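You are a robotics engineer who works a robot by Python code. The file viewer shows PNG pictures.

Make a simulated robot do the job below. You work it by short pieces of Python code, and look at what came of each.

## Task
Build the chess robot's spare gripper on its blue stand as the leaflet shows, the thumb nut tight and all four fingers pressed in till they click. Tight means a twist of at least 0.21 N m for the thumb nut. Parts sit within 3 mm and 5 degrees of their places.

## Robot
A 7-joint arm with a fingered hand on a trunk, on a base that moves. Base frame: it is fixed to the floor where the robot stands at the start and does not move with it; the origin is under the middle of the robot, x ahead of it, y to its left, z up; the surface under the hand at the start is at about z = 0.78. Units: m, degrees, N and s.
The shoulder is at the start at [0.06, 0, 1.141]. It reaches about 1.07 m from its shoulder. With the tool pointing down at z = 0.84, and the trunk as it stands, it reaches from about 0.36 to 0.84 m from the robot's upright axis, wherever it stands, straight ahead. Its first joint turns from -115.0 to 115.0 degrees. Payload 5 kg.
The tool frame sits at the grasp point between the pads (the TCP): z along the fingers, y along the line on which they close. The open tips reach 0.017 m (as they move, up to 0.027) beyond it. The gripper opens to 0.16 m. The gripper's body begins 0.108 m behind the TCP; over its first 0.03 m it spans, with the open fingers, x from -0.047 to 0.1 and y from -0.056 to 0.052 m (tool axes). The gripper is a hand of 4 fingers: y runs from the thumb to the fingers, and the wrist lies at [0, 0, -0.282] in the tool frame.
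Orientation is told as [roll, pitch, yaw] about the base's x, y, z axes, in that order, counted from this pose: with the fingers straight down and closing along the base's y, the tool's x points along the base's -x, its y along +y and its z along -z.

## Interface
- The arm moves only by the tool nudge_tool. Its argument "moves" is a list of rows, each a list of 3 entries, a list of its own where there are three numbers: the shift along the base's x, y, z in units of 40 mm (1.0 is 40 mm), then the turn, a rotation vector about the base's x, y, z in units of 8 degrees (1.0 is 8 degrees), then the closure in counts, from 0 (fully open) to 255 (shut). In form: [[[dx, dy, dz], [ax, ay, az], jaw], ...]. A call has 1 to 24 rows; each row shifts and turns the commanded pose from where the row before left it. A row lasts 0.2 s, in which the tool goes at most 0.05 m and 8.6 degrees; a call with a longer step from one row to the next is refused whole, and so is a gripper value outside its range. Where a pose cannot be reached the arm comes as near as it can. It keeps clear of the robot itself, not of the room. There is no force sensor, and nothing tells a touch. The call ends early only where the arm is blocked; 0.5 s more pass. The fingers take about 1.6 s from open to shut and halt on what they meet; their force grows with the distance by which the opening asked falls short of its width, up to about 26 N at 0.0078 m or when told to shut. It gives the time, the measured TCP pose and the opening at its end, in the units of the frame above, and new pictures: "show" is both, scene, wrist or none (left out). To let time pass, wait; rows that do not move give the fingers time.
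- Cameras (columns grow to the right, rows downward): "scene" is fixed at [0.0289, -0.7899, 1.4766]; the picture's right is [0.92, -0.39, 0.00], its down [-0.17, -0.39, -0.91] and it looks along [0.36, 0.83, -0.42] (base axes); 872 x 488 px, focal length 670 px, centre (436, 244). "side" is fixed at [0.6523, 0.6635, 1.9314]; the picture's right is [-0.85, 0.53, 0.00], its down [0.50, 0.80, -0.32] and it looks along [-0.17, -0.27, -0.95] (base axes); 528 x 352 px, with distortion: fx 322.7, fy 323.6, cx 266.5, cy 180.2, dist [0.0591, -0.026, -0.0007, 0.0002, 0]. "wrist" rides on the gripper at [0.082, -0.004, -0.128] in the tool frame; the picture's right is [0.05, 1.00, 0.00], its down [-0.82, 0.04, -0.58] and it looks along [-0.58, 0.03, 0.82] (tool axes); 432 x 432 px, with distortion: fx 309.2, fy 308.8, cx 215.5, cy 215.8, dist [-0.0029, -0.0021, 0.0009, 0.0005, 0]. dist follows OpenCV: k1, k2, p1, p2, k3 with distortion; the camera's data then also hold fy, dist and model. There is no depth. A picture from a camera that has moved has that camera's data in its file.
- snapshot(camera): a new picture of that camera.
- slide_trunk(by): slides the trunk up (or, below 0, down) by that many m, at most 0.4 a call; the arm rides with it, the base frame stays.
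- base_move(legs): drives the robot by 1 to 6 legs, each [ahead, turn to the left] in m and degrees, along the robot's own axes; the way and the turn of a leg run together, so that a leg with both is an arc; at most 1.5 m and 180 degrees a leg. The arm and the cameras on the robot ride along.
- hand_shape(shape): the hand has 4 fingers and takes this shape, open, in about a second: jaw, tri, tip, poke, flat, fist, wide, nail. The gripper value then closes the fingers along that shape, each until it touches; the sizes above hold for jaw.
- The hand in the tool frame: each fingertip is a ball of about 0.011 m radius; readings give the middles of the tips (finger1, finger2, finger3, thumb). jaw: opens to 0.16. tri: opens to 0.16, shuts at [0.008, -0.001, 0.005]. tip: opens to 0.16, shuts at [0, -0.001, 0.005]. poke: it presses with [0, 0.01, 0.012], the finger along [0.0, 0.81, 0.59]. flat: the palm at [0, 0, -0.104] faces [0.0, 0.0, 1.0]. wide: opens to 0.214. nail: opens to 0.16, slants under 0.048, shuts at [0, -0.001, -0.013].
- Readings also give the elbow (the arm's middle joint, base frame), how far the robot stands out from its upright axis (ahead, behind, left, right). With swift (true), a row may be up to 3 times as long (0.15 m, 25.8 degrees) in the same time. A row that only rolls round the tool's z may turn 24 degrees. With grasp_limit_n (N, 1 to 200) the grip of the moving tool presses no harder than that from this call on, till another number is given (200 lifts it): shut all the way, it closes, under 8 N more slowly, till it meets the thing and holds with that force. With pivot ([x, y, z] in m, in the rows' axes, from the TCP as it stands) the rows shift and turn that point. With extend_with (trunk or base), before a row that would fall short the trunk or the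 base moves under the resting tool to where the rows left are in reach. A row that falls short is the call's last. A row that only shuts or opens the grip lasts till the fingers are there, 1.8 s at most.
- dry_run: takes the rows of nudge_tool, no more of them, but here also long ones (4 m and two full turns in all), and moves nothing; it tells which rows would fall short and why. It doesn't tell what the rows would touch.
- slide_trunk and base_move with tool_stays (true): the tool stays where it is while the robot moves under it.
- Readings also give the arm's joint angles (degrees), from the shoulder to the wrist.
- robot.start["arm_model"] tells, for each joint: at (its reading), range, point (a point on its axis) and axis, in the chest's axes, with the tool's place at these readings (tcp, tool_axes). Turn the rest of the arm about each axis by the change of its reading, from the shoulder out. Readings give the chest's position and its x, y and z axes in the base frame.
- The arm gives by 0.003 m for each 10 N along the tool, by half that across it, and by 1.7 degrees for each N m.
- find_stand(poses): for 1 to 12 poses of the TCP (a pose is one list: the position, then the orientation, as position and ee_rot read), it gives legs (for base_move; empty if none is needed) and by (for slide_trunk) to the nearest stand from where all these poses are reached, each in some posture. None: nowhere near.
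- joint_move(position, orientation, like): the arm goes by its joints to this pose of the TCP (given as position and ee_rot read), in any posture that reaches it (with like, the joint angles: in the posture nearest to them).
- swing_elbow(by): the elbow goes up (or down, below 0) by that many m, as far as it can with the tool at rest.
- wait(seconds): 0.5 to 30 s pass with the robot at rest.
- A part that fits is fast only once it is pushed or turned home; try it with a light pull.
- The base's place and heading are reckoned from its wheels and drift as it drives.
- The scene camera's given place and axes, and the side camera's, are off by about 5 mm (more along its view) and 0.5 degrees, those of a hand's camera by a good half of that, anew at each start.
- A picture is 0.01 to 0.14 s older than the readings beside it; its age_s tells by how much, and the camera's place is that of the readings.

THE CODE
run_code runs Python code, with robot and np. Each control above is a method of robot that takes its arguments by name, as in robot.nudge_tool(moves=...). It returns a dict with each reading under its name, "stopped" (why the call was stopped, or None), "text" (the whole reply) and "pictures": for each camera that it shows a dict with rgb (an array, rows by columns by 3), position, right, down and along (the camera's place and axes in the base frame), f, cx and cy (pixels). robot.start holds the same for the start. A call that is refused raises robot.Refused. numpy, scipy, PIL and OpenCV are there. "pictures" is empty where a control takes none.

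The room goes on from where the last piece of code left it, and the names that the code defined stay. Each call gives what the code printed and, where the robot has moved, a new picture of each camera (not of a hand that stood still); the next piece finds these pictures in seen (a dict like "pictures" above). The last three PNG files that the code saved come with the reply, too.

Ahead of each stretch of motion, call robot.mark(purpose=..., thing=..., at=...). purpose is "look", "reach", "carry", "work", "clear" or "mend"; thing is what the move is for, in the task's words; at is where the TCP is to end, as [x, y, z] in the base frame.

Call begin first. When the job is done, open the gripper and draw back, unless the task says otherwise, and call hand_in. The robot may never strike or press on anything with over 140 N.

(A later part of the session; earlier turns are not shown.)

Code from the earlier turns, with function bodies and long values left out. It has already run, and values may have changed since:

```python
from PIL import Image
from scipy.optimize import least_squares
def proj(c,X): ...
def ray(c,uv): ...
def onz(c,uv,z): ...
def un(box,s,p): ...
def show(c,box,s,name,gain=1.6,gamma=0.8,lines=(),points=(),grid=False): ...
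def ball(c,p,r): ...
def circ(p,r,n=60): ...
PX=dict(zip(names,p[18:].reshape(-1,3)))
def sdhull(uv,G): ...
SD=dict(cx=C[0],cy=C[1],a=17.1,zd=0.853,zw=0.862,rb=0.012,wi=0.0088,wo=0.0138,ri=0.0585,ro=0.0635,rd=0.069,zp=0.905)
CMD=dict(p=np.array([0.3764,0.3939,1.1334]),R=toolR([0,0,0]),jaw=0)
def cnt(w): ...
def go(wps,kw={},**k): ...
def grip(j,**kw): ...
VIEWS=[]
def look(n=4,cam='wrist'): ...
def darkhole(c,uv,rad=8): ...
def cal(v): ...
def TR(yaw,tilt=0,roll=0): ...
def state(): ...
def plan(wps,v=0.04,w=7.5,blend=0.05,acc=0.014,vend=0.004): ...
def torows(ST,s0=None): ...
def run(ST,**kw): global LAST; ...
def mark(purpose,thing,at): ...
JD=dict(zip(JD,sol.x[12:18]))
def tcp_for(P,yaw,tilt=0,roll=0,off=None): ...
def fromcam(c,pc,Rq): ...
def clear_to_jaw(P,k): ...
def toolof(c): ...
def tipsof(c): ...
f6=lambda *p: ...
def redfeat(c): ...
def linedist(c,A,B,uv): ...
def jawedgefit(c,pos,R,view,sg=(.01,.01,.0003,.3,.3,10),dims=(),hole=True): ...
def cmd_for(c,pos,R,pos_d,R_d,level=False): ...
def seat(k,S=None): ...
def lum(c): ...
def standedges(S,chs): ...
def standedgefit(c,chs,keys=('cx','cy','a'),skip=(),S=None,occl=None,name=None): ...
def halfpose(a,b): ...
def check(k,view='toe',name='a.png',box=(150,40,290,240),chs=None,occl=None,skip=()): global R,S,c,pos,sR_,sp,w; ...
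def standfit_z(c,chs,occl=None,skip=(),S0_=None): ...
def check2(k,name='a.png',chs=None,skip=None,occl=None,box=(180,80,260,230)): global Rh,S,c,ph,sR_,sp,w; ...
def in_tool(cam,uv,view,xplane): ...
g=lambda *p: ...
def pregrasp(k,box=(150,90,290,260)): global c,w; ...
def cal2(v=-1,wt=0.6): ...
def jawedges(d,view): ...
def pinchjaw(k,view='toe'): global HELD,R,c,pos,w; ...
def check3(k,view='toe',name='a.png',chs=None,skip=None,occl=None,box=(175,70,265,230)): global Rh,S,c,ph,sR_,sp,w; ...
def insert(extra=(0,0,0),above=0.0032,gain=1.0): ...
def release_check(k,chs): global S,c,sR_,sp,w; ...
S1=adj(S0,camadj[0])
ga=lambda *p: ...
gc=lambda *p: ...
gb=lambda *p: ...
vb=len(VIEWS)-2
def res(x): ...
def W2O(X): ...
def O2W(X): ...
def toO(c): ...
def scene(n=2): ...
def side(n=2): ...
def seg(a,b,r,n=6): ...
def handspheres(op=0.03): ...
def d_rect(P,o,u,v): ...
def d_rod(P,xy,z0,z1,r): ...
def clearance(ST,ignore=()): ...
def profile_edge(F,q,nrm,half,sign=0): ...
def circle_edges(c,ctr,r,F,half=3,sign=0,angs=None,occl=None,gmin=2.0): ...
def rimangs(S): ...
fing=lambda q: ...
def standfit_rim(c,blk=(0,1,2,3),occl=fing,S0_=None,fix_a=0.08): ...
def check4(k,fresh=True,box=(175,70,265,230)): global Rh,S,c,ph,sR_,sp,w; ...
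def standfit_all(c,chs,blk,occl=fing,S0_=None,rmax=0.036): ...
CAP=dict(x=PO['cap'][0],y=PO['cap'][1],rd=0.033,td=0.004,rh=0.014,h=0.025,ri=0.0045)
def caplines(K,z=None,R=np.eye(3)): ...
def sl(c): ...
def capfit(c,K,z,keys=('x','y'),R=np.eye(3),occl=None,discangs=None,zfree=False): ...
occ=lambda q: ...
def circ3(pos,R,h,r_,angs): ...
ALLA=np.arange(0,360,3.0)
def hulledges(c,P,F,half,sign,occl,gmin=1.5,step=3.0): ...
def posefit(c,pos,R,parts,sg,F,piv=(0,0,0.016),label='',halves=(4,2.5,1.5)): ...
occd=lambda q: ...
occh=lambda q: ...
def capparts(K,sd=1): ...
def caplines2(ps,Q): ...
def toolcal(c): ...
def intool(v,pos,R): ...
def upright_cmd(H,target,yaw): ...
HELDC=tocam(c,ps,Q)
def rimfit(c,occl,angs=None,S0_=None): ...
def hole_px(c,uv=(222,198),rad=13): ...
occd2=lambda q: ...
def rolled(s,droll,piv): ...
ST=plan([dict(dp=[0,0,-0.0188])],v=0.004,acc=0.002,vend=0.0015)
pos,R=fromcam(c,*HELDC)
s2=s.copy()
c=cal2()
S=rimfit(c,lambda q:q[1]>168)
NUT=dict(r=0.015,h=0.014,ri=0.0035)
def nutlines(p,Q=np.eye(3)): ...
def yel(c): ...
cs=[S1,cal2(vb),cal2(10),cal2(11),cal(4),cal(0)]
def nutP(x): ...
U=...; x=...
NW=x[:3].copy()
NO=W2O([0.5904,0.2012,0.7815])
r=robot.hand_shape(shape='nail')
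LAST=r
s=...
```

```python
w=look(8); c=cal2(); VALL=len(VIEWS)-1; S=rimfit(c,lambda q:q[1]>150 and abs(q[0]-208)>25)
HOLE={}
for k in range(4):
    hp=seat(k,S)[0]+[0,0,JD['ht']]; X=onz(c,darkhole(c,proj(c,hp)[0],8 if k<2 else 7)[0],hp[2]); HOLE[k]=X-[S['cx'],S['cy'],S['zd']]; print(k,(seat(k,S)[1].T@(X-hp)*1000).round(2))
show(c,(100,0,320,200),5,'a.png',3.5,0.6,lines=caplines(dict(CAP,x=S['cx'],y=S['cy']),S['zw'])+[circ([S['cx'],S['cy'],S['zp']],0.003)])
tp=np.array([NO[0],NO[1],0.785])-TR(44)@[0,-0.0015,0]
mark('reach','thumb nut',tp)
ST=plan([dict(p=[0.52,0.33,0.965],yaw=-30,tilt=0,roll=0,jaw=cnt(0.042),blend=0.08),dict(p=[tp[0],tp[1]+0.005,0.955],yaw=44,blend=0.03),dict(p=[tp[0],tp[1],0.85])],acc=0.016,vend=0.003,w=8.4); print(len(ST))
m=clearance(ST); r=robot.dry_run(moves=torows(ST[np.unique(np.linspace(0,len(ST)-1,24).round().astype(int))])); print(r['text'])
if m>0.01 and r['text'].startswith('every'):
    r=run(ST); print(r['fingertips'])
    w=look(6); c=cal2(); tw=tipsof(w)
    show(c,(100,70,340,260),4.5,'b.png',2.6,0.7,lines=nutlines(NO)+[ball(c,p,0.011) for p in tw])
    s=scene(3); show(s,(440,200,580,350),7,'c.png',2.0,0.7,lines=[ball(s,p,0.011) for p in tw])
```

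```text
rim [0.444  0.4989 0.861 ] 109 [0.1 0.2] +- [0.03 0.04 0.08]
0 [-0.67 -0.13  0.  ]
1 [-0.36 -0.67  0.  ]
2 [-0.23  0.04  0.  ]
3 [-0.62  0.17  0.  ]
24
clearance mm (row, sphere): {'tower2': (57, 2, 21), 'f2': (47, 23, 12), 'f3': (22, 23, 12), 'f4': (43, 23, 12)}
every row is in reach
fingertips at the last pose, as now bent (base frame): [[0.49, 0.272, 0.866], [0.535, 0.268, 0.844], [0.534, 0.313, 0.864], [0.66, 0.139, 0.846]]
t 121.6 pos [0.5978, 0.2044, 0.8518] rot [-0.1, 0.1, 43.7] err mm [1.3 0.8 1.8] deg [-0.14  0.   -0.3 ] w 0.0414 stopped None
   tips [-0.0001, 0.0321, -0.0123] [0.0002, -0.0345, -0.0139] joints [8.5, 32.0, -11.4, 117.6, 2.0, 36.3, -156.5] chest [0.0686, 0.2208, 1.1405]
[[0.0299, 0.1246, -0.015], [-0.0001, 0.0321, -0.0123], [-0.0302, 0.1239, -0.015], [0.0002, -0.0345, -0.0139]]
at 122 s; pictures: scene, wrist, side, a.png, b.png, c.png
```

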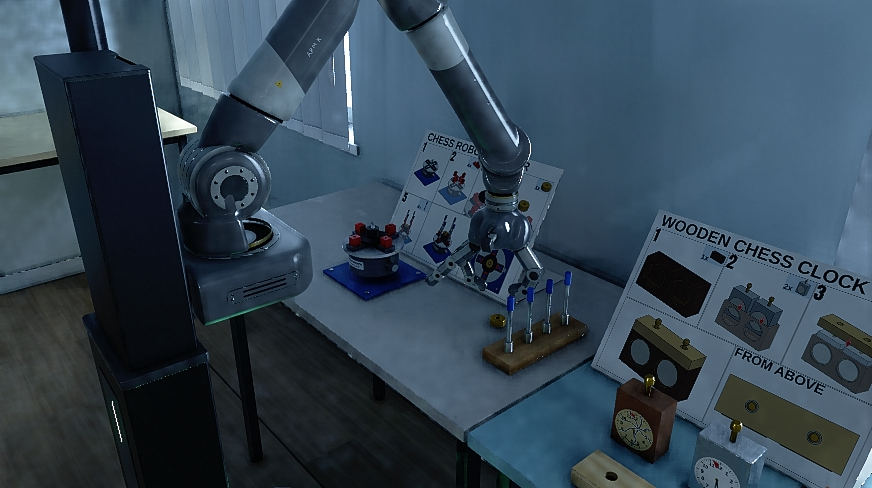

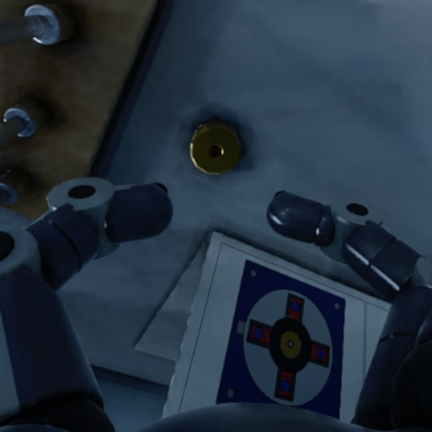

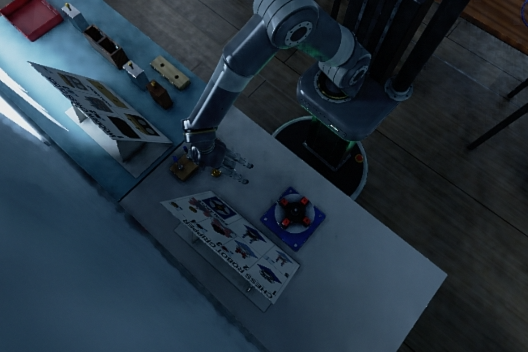

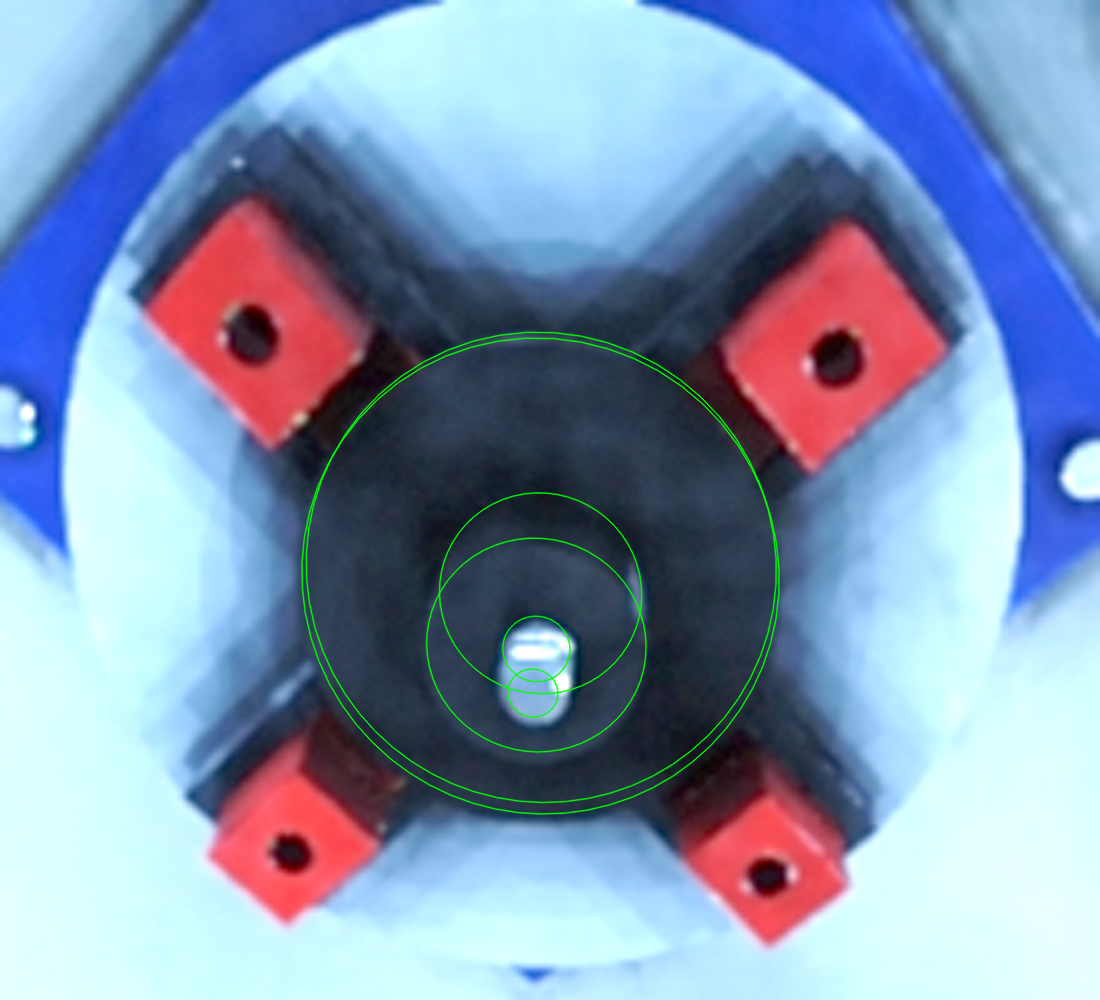

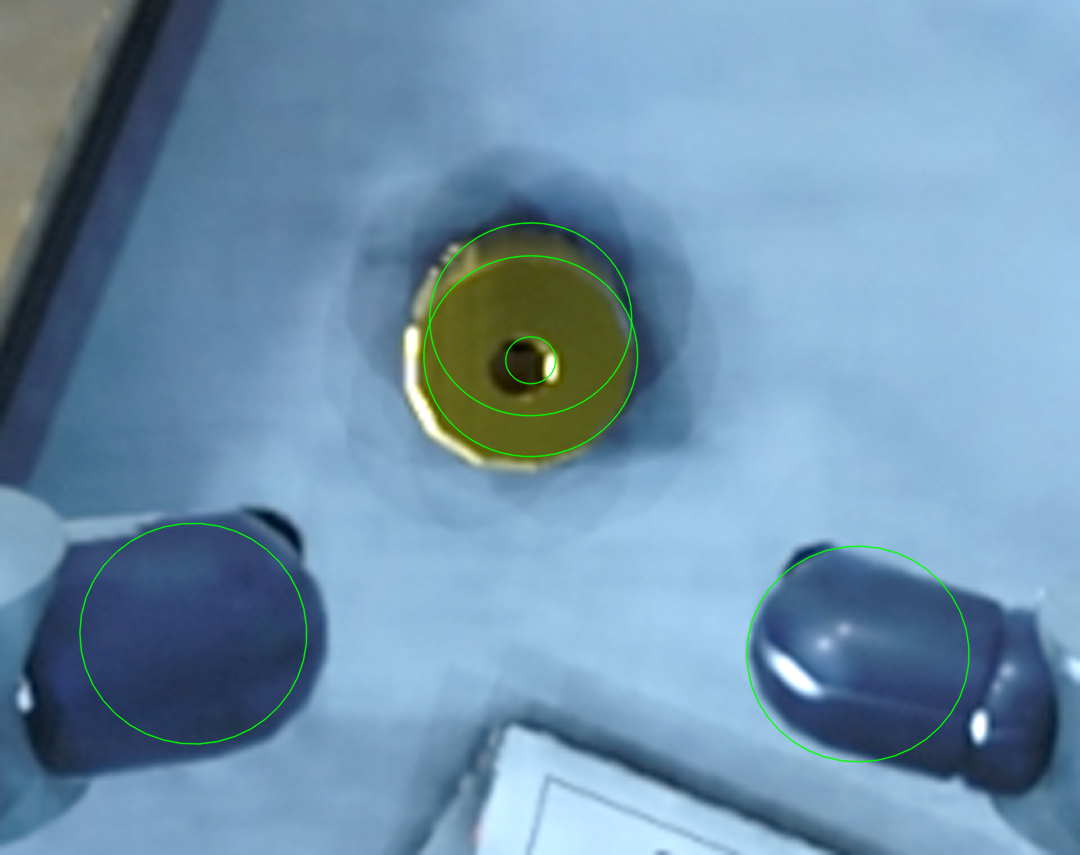

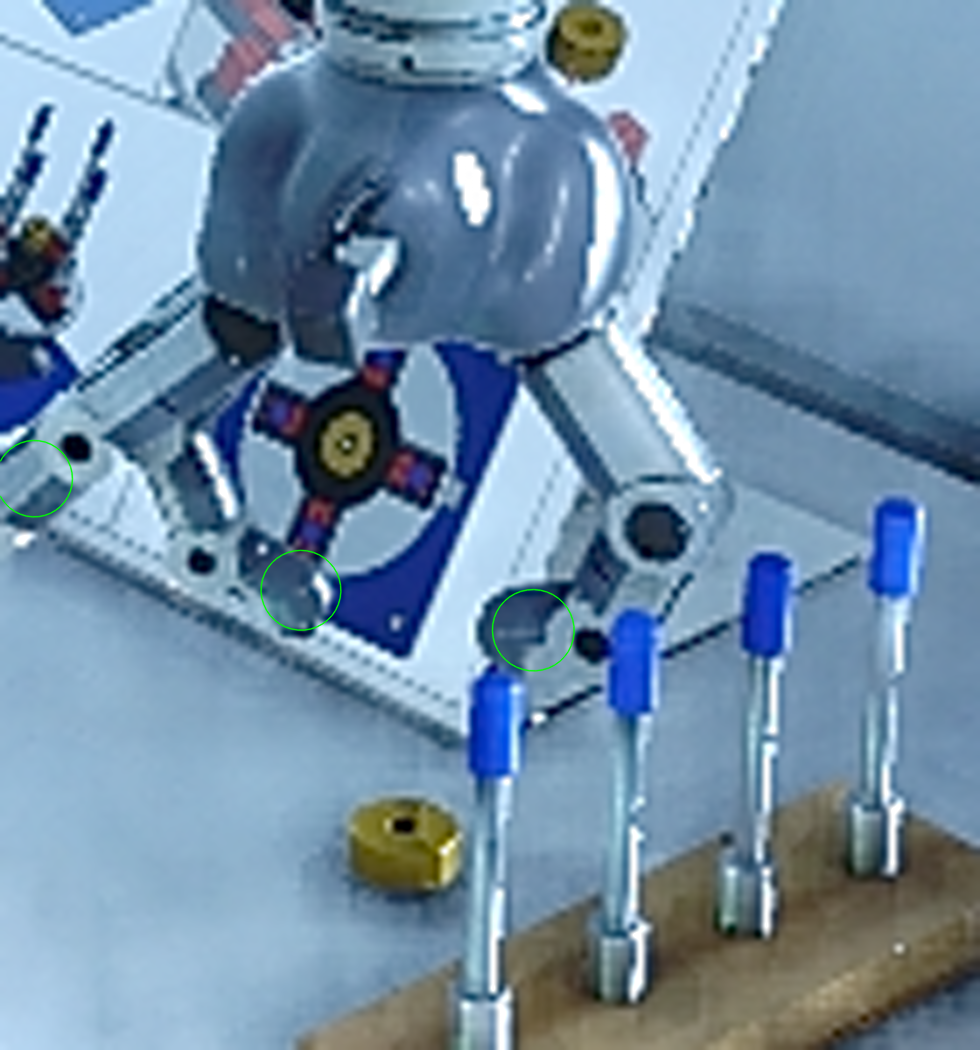

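```python
g7=lambda *p:un((440,200),7,p); VN0=len(VIEWS)-1
for nm,uv in dict(knuckle=(657,530),knuckle_out=(733,495),joint2=(592,645),f2j2=(202,561)).items(): print(nm,in_tool(s,g7(*uv),VN0,0.012))
pt,Rt=toolof(w); print('by wrist cam: thumb joint',[ (Rt.T@(c['position']-pt)+(Rt.T@ray(c,uv)[0])*((0.013-(Rt.T@(c['position']-pt))[0])/(Rt.T@ray(c,uv)[0])[0])) for uv in ((81,191),(357,209))])
def poly(p,Q,h,r_,a0): return circ3(p,Q,h,r_,a0+np.arange(0,361,30.))
# corners of the top face in this view
F=yel(c); Fl=lum(c)
show(c,(180,110,250,185),14,'a.png',2.6,0.7)
print('rack edge',onz(c,[(152,10),(92,172)],0.800),onz(c,[(163,10),(103,172)],0.7815))
show(c,(0,0,180,220),5,'b.png',2.6,0.7)
```

```text
knuckle [ 0.012  -0.0697 -0.0569]
knuckle_out [ 0.012  -0.0891 -0.071 ]
joint2 [ 0.012  -0.0542 -0.0193]
f2j2 [ 0.012   0.0568 -0.0221]
by wrist cam: thumb joint [array([ 0.013 , -0.0572, -0.0203]), array([ 0.013 ,  0.0543, -0.0252])]
rack edge [[0.5698 0.1269 0.8   ]
 [0.6656 0.1565 0.8   ]] [[0.5682 0.1291 0.7815]
 [0.6725 0.1631 0.7815]]
at 122 s; pictures: a.png, b.png
```

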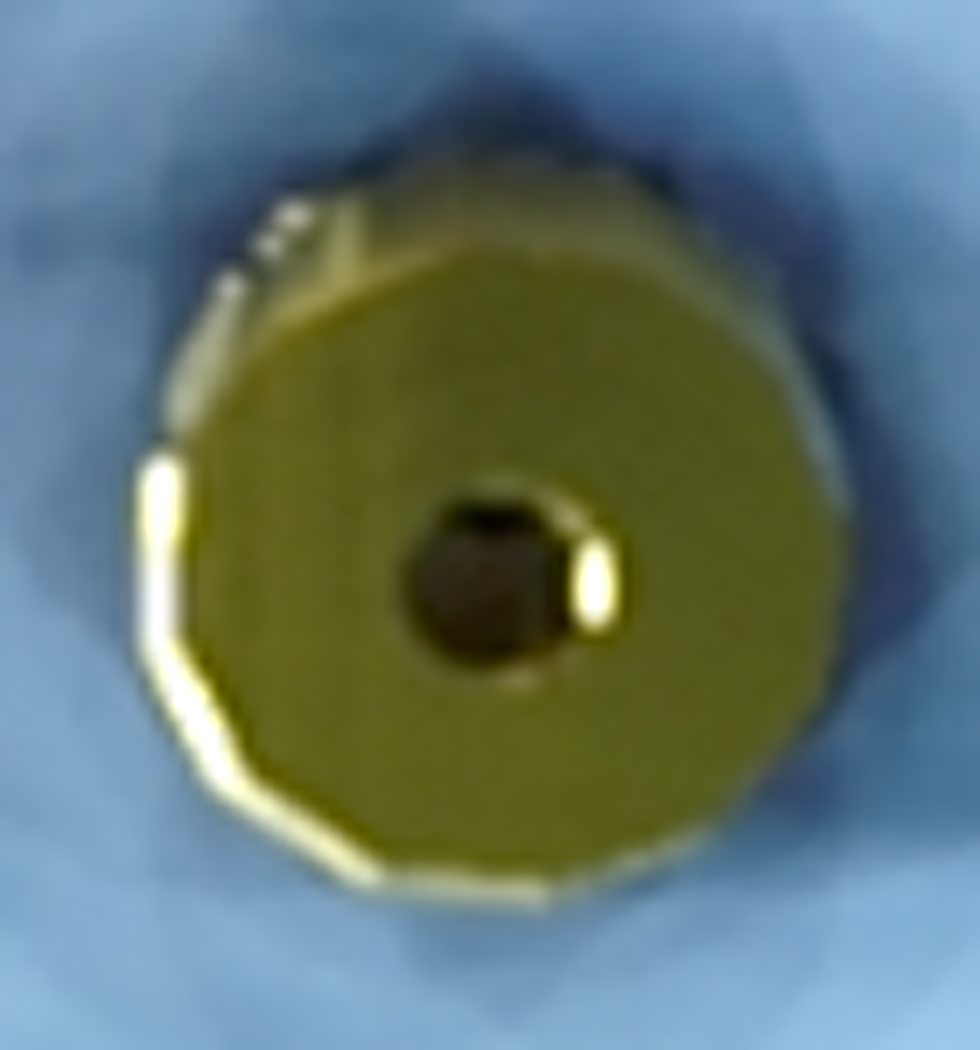

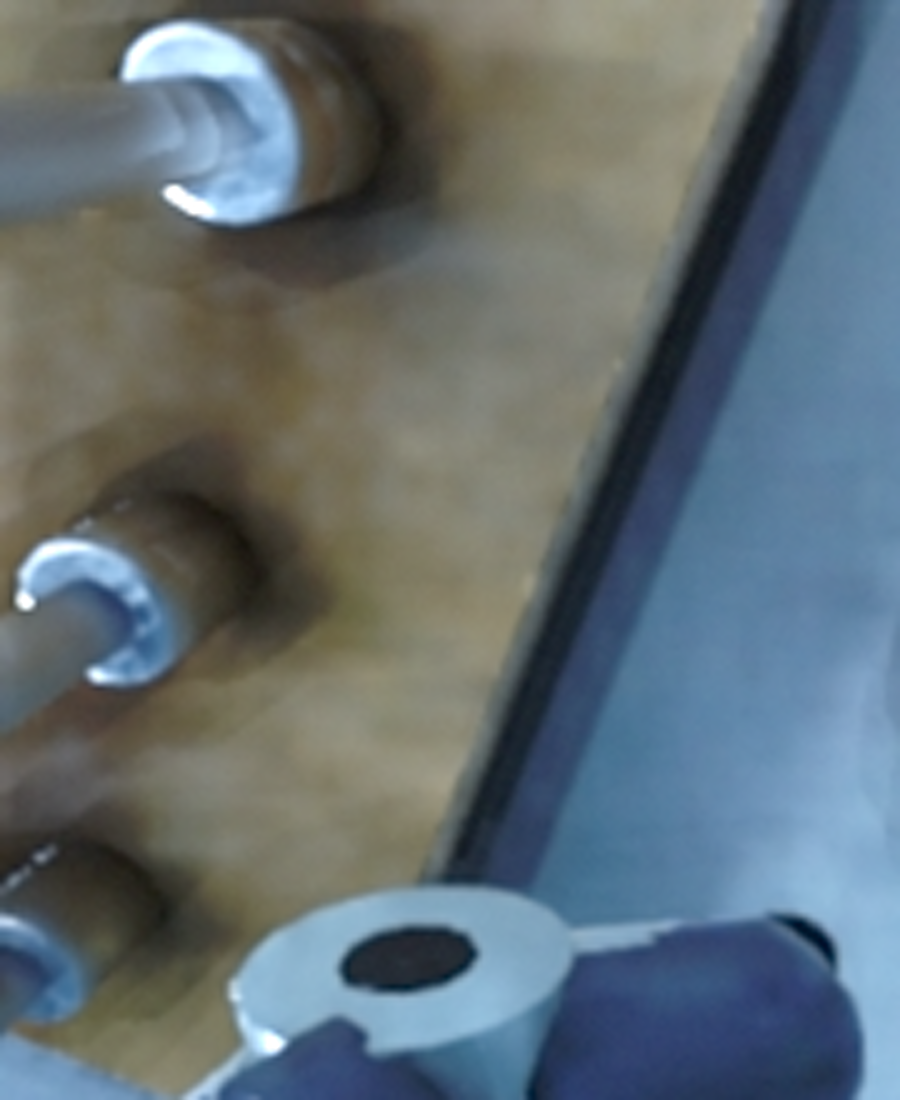

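```python
print(LAST['text'])
ga14=lambda *p:un((180,110),14,p)
cor=np.array([ga14(*p) for p in [(155,455),(152,645),(220,790),(378,888),(548,900),(705,842)]])
for zt in (0.7935,):
    X=onz(c,cor,zt)[:,:2]; hc=onz(c,ga14(497,580),zt)[:2]
    sol=least_squares(lambda x:(X-x[:2]-x[2]*np.c_[np.cos(np.radians(x[3]+30*np.arange(6))),np.sin(np.radians(x[3]+30*np.arange(6)))]).ravel()*2000,[*hc,0.016,-60],x_scale=[.001,.001,.001,3]); print(hc,sol.x,sol.fun.round(1))
NUT.update(r=0.0160,h=0.012,ri=0.0043); NO=np.array([*hc,0.7812]); nut_a=sol.x[3]
yaw=nut_a+15+90+30; print('yaw',yaw)
tilt=4.0; print('camera',TR(yaw,tilt,1.5)@[0.092,0,-0.135])
NP=np.array([0,-0.0012,-0.0131])
tp=tcp_for([NO[0],NO[1],NO[2]+0.011],yaw,tilt,1.5,NP); print(tp)
ST=plan([dict(p=tp+[0,0,0.055],yaw=yaw,tilt=tilt,roll=1.5,blend=0.01),dict(p=tp+[0,0,0.005])],v=0.025,acc=0.008,vend=0.002,w=7); clearance(ST)
r=robot.dry_run(moves=torows(ST)); print(r['text'])
```

```text
clock: 121.6
position: [0.5978, 0.2044, 0.8518]
ee_rot: [-0.1, 0.1, 43.7]
width: 0.0414
shape: nail
fingertips: [[0.0299, 0.1246, -0.015], [-0.0001, 0.0321, -0.0123], [-0.0302, 0.1239, -0.015], [0.0002, -0.0345, -0.0139]]
joint angles: [8.5, 32.0, -11.4, 117.6, 2.0, 36.3, -156.5]
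elbow: [0.3678, 0.2525, 1.4468]
joints allow a turn about the tool's z of: [360.0, -60.0]
trunk travel left (down, up): [-0.75, 0.24]
robot x, y, heading: [0.0726, 0.2182, 14.7]
stands out: [0.573, 0.302, 0.345, 0.345]
chest position: [0.0686, 0.2208, 1.1405]
chest axes: [[0.9679, 0.2514, 0.0], [-0.2514, 0.9679, 0.0001], [0.0, -0.0001, 1.0]]
[0.5998 0.2027] [  0.6002   0.203    0.0163 -64.8769] [-0.5 -0.8  0.1  0.9  0.4 -0.3 -0.3  0.6 -0.3 -0.2  0.5 -0.2]
yaw 70.1231038370799
camera [-0.0247 -0.0787  0.141 ]
[0.5981 0.2024 0.7792]
clearance mm (row, sphere): {'leaflet': (53, 7, 21), 'f1': (14, 8, 0), 'f2': (8, 8, 0), 'f3': (22, 0, 12), 'f4': (40, 3, 12)}
every row is in reach
fingertips at the last pose, as now bent (base frame): [[0.472, 0.218, 0.806], [0.57, 0.214, 0.798], [0.494, 0.274, 0.801], [0.632, 0.191, 0.798]]
at 122 s; pictures: scene, wrist, side
```

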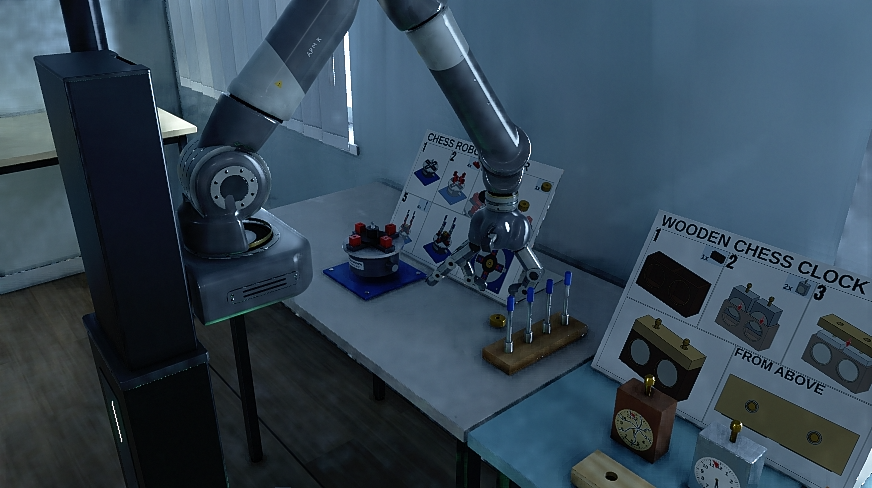

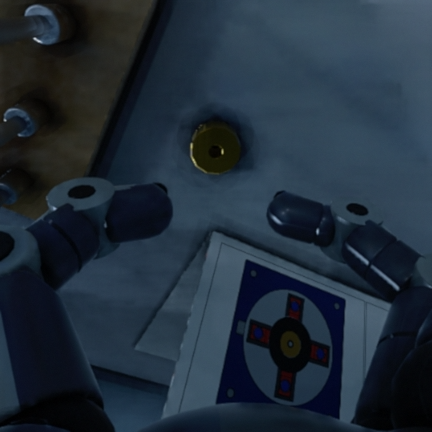

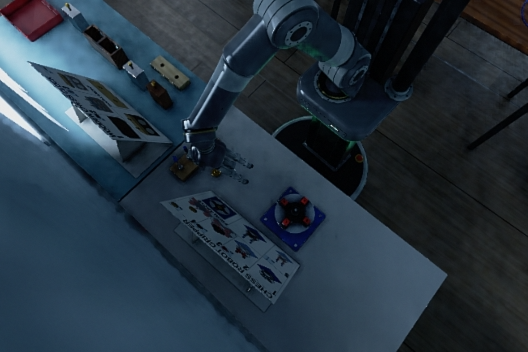

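```python
ST=plan([dict(p=tp+[0,0,0.052],yaw=yaw,tilt=tilt,roll=1.5,blend=0.01),dict(p=tp+[0,0,0.004],jaw=cnt(0.041))],v=0.025,acc=0.008,vend=0.002,w=7)
r=run(ST); print(r['fingertips'])
w=look(6); c=cal2(); tw=tipsof(w); print(tw)
def nutlines(p,Q=np.eye(3),a0=None):
    a0=nut_a if a0 is None else a0
    return [poly(p,Q,0,0.0163,a0),poly(p,Q,NUT['h'],0.0163,a0),circ([0,0,NUT['h']],NUT['ri'])@Q.T+p]
show(c,(40,120,380,300),3.5,'a.png',2.6,0.7,lines=nutlines(NO)+[ball(c,p,0.011) for p in tw])
s=scene(3); show(s,(440,230,580,360),8,'b.png',2.0,0.7)
```

```text
t 123.9 pos [0.5989, 0.2039, 0.7853] rot [1.3, 4.1, 70.0] err mm [0.8 1.5 2.1] deg [-0.16 -0.15 -0.11] w 0.0414 stopped None
   tips [-0.0001, 0.0321, -0.0123] [0.0002, -0.0345, -0.0139] joints [21.4, 41.4, 5.7, 113.9, -23.6, 32.6, -157.2] chest [0.0688, 0.2203, 1.1412]
[[0.0299, 0.1246, -0.015], [-0.0001, 0.0321, -0.0123], [-0.0302, 0.1239, -0.015], [0.0002, -0.0345, -0.0139]]
[[0.4736 0.2183 0.8053]
 [0.5706 0.2147 0.7984]
 [0.4947 0.2745 0.8012]
 [0.6331 0.1918 0.7984]]
at 124 s; pictures: scene, wrist, side, a.png, b.png
```

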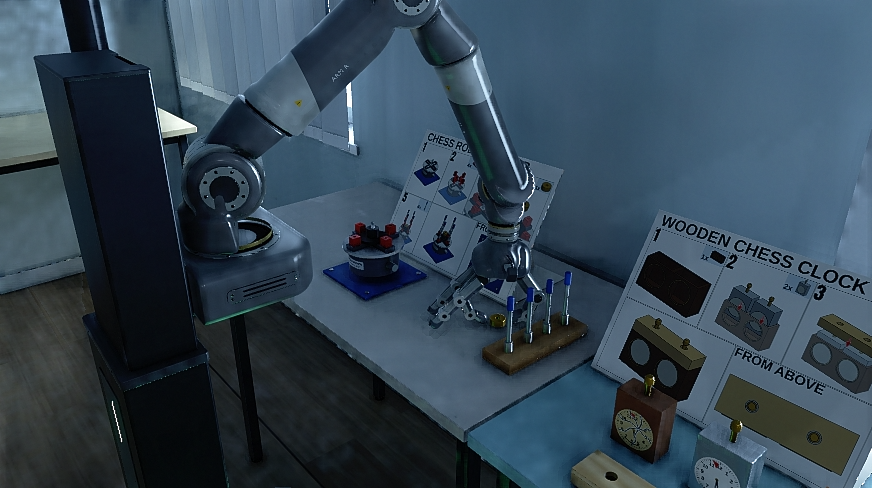

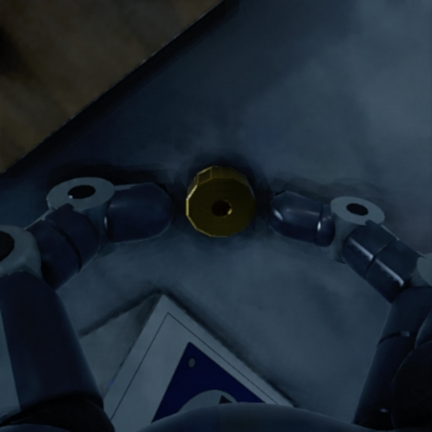

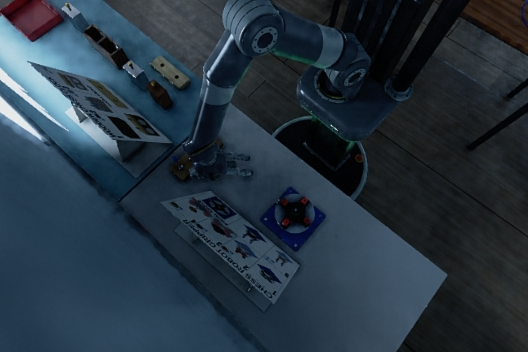

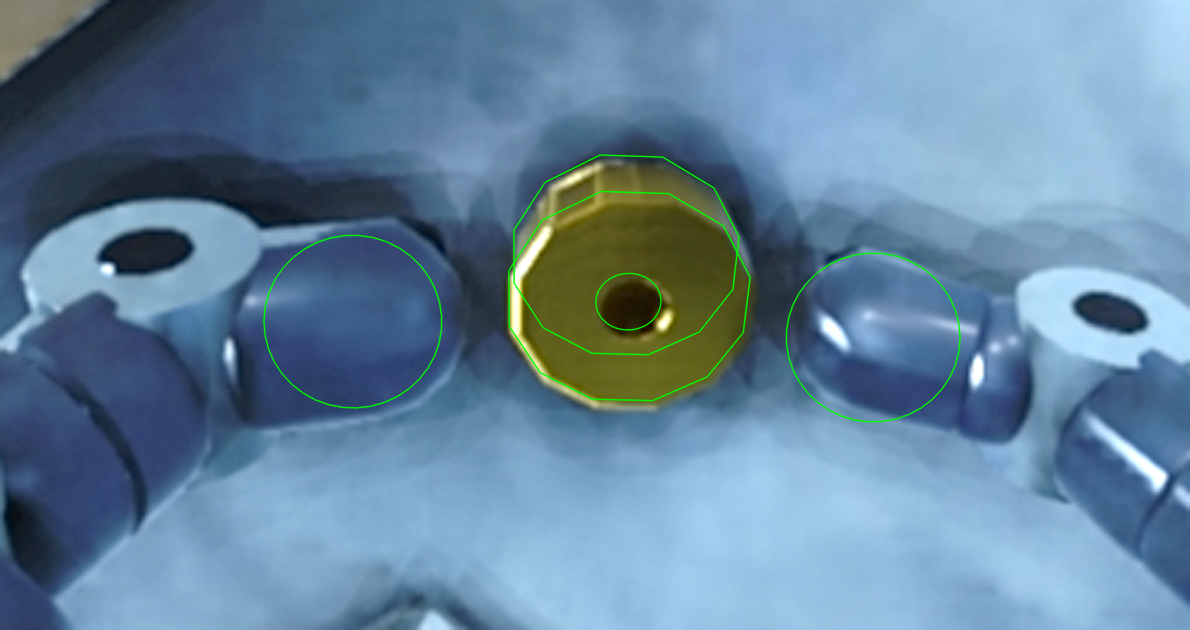

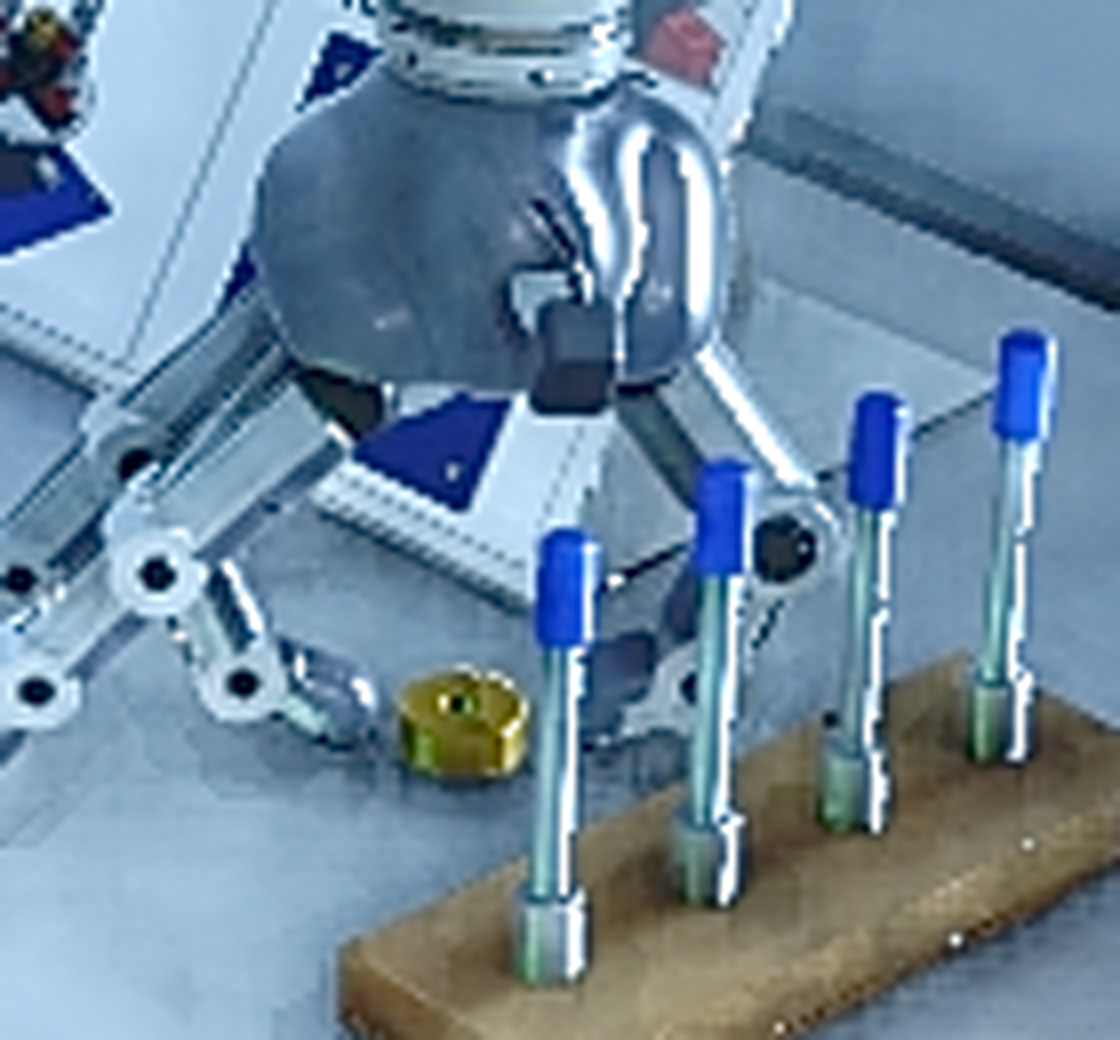

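```python
r=go([dict(dp=[0,0,-0.006])],v=0.003,acc=0.002,vend=0.0015); print(r['fingertips'])
w0=look(4); print('tool z by camera',toolof(w0)[0]-CMD['p'])
r=grip(255,grasp_limit_n=5); print(r['fingertips'])
w=look(6); c=cal2(); tw=tipsof(w); print(toolof(w)[0]-CMD['p'],tw)
Image.fromarray(np.vstack([show(w0,(100,150,340,260),5,None,2.6,0.7),show(c,(100,150,340,260),5,None,2.6,0.7,lines=nutlines(NO))])).save('a.png')
s=scene(3); show(s,(440,280,540,345),12,'b.png',2.0,0.7)
```

```text
3 rows
t 124.9 pos [0.5987, 0.2015, 0.7788] rot [1.4, 4.0, 70.0] err mm [ 0.6 -0.9  1.6] deg [-0.03 -0.09 -0.12] w 0.0415 stopped None
   tips [-0.0001, 0.0321, -0.0123] [0.0003, -0.0322, -0.0139] joints [21.3, 42.1, 5.5, 113.8, -23.6, 31.8, -156.7] chest [0.0687, 0.2202, 1.1413]
[[0.0299, 0.1246, -0.015], [-0.0001, 0.0321, -0.0123], [-0.0302, 0.1239, -0.015], [0.0003, -0.0322, -0.0139]]
tool z by camera [ 0.0004 -0.0005  0.0012]
t 126.4 pos [0.5983, 0.2018, 0.7789] rot [1.5, 3.8, 70.2] err mm [ 0.2 -0.6  1.7] deg [ 0.19 -0.07  0.08] w 0.0262 stopped None
   tips [-0.0005, 0.0224, -0.0117] [0.0005, -0.027, -0.0141] joints [21.6, 42.2, 5.7, 113.6, -23.6, 32.3, -157.1] chest [0.0688, 0.2203, 1.1413]
[[0.03, 0.113, -0.0055], [-0.0005, 0.0224, -0.0117], [-0.0301, 0.1166, -0.0072], [0.0005, -0.027, -0.0141]]
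[ 0.0011 -0.      0.0017] [[0.4831 0.2132 0.7893]
 [0.5788 0.2111 0.7911]
 [0.5002 0.2709 0.7871]
 [0.625  0.1934 0.7922]]
at 126 s; pictures: scene, wrist, side, a.png, b.png
```

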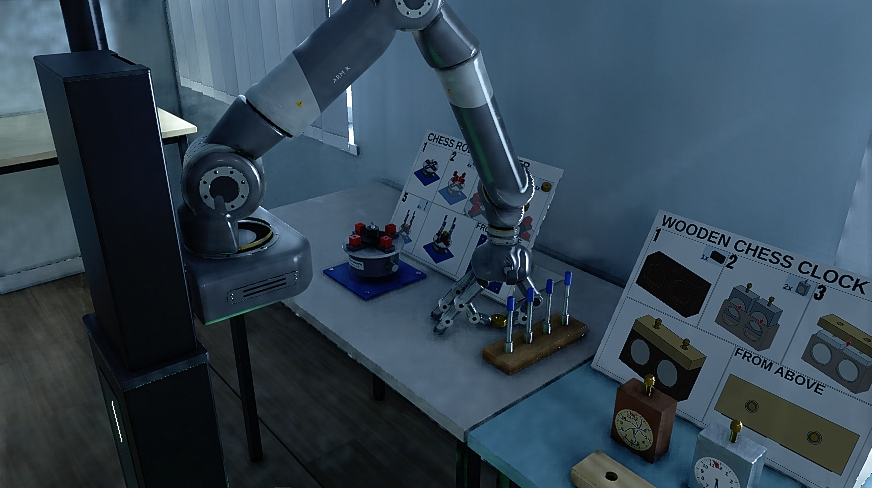

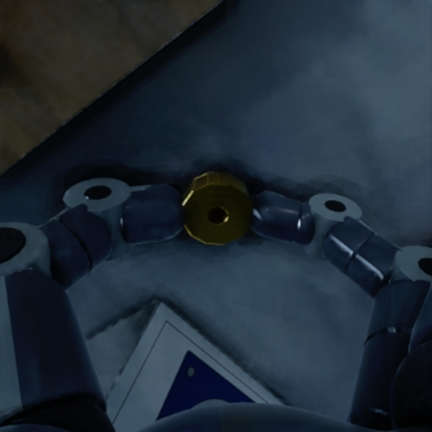

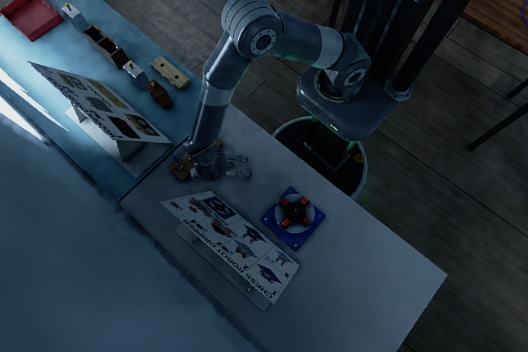

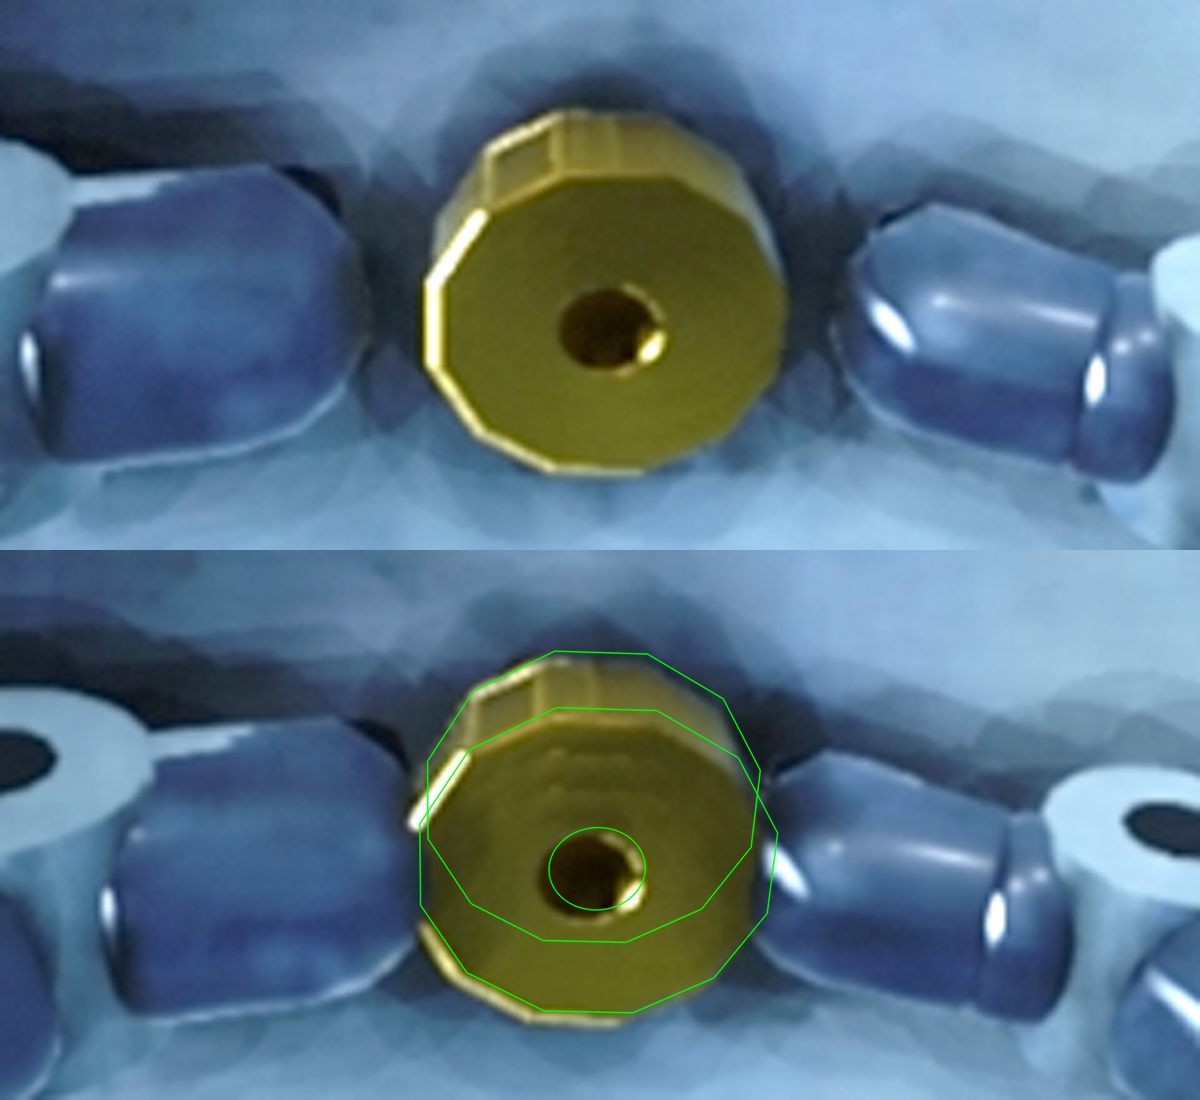

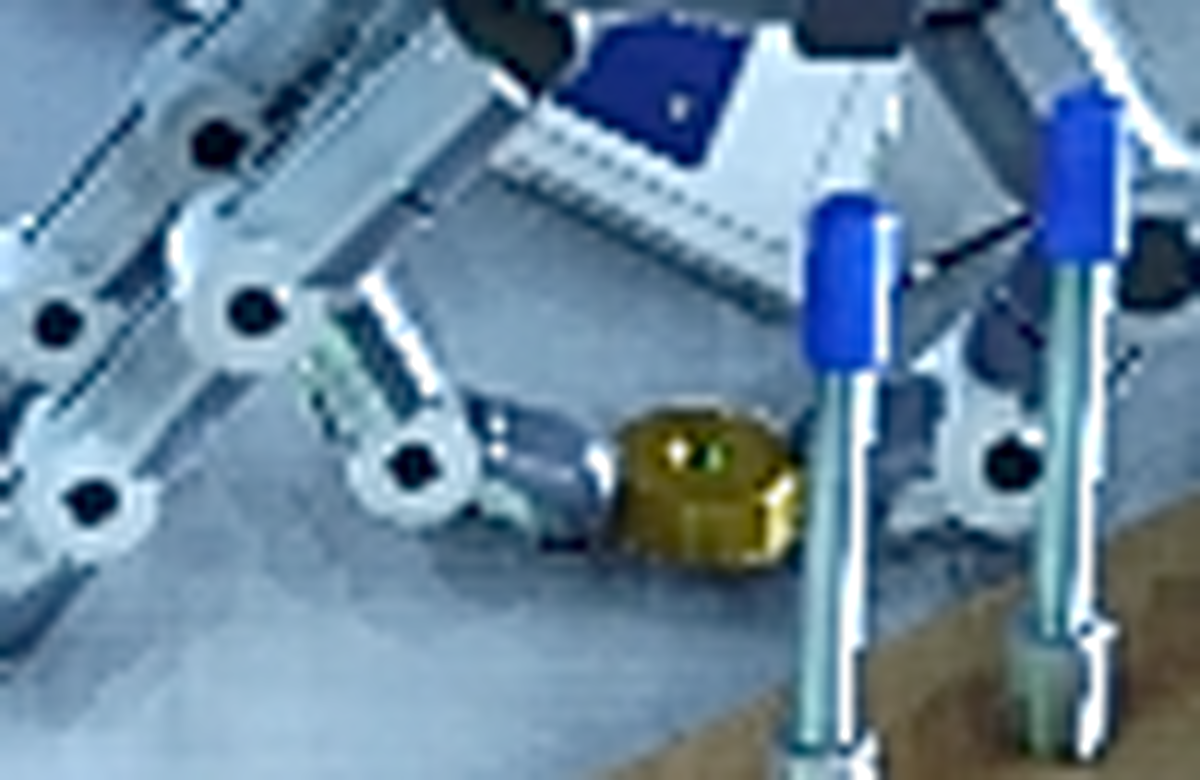

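```python
VNG=len(VIEWS)-1
mark('carry','thumb nut onto the post',[SD['cx'],SD['cy'],0.905])
s=state(); ST=[]
for dz in (0.005,0.013,0.021):
    q=s.copy(); q[2]+=dz; ST.append(q)
r=run(ST); print(r['fingertips'])
w=look(6); c=cal2()
Image.fromarray(np.vstack([show(VIEWS[VNG],(100,150,340,260),5,None,2.6,0.7),show(c,(100,150,340,260),5,None,2.6,0.7)])).save('a.png')
s=scene(3); show(s,(440,275,540,340),12,'b.png',2.0,0.7)
```

```text
t 127.5 pos [0.5977, 0.2003, 0.8005] rot [1.3, 3.8, 70.0] err mm [-0.4 -2.1  2.3] deg [ 0.12 -0.26 -0.11] w 0.0245 stopped None
   tips [-0.0002, 0.0226, -0.0108] [0.0005, -0.027, -0.0141] joints [22.1, 39.4, 6.3, 114.5, -23.8, 34.2, -157.9] chest [0.0692, 0.2203, 1.1412]
[[0.0305, 0.1033, 0.0005], [-0.0002, 0.0226, -0.0108], [-0.0304, 0.1014, 0.002], [0.0005, -0.027, -0.0141]]
at 127 s; pictures: scene, wrist, side, a.png, b.png
```

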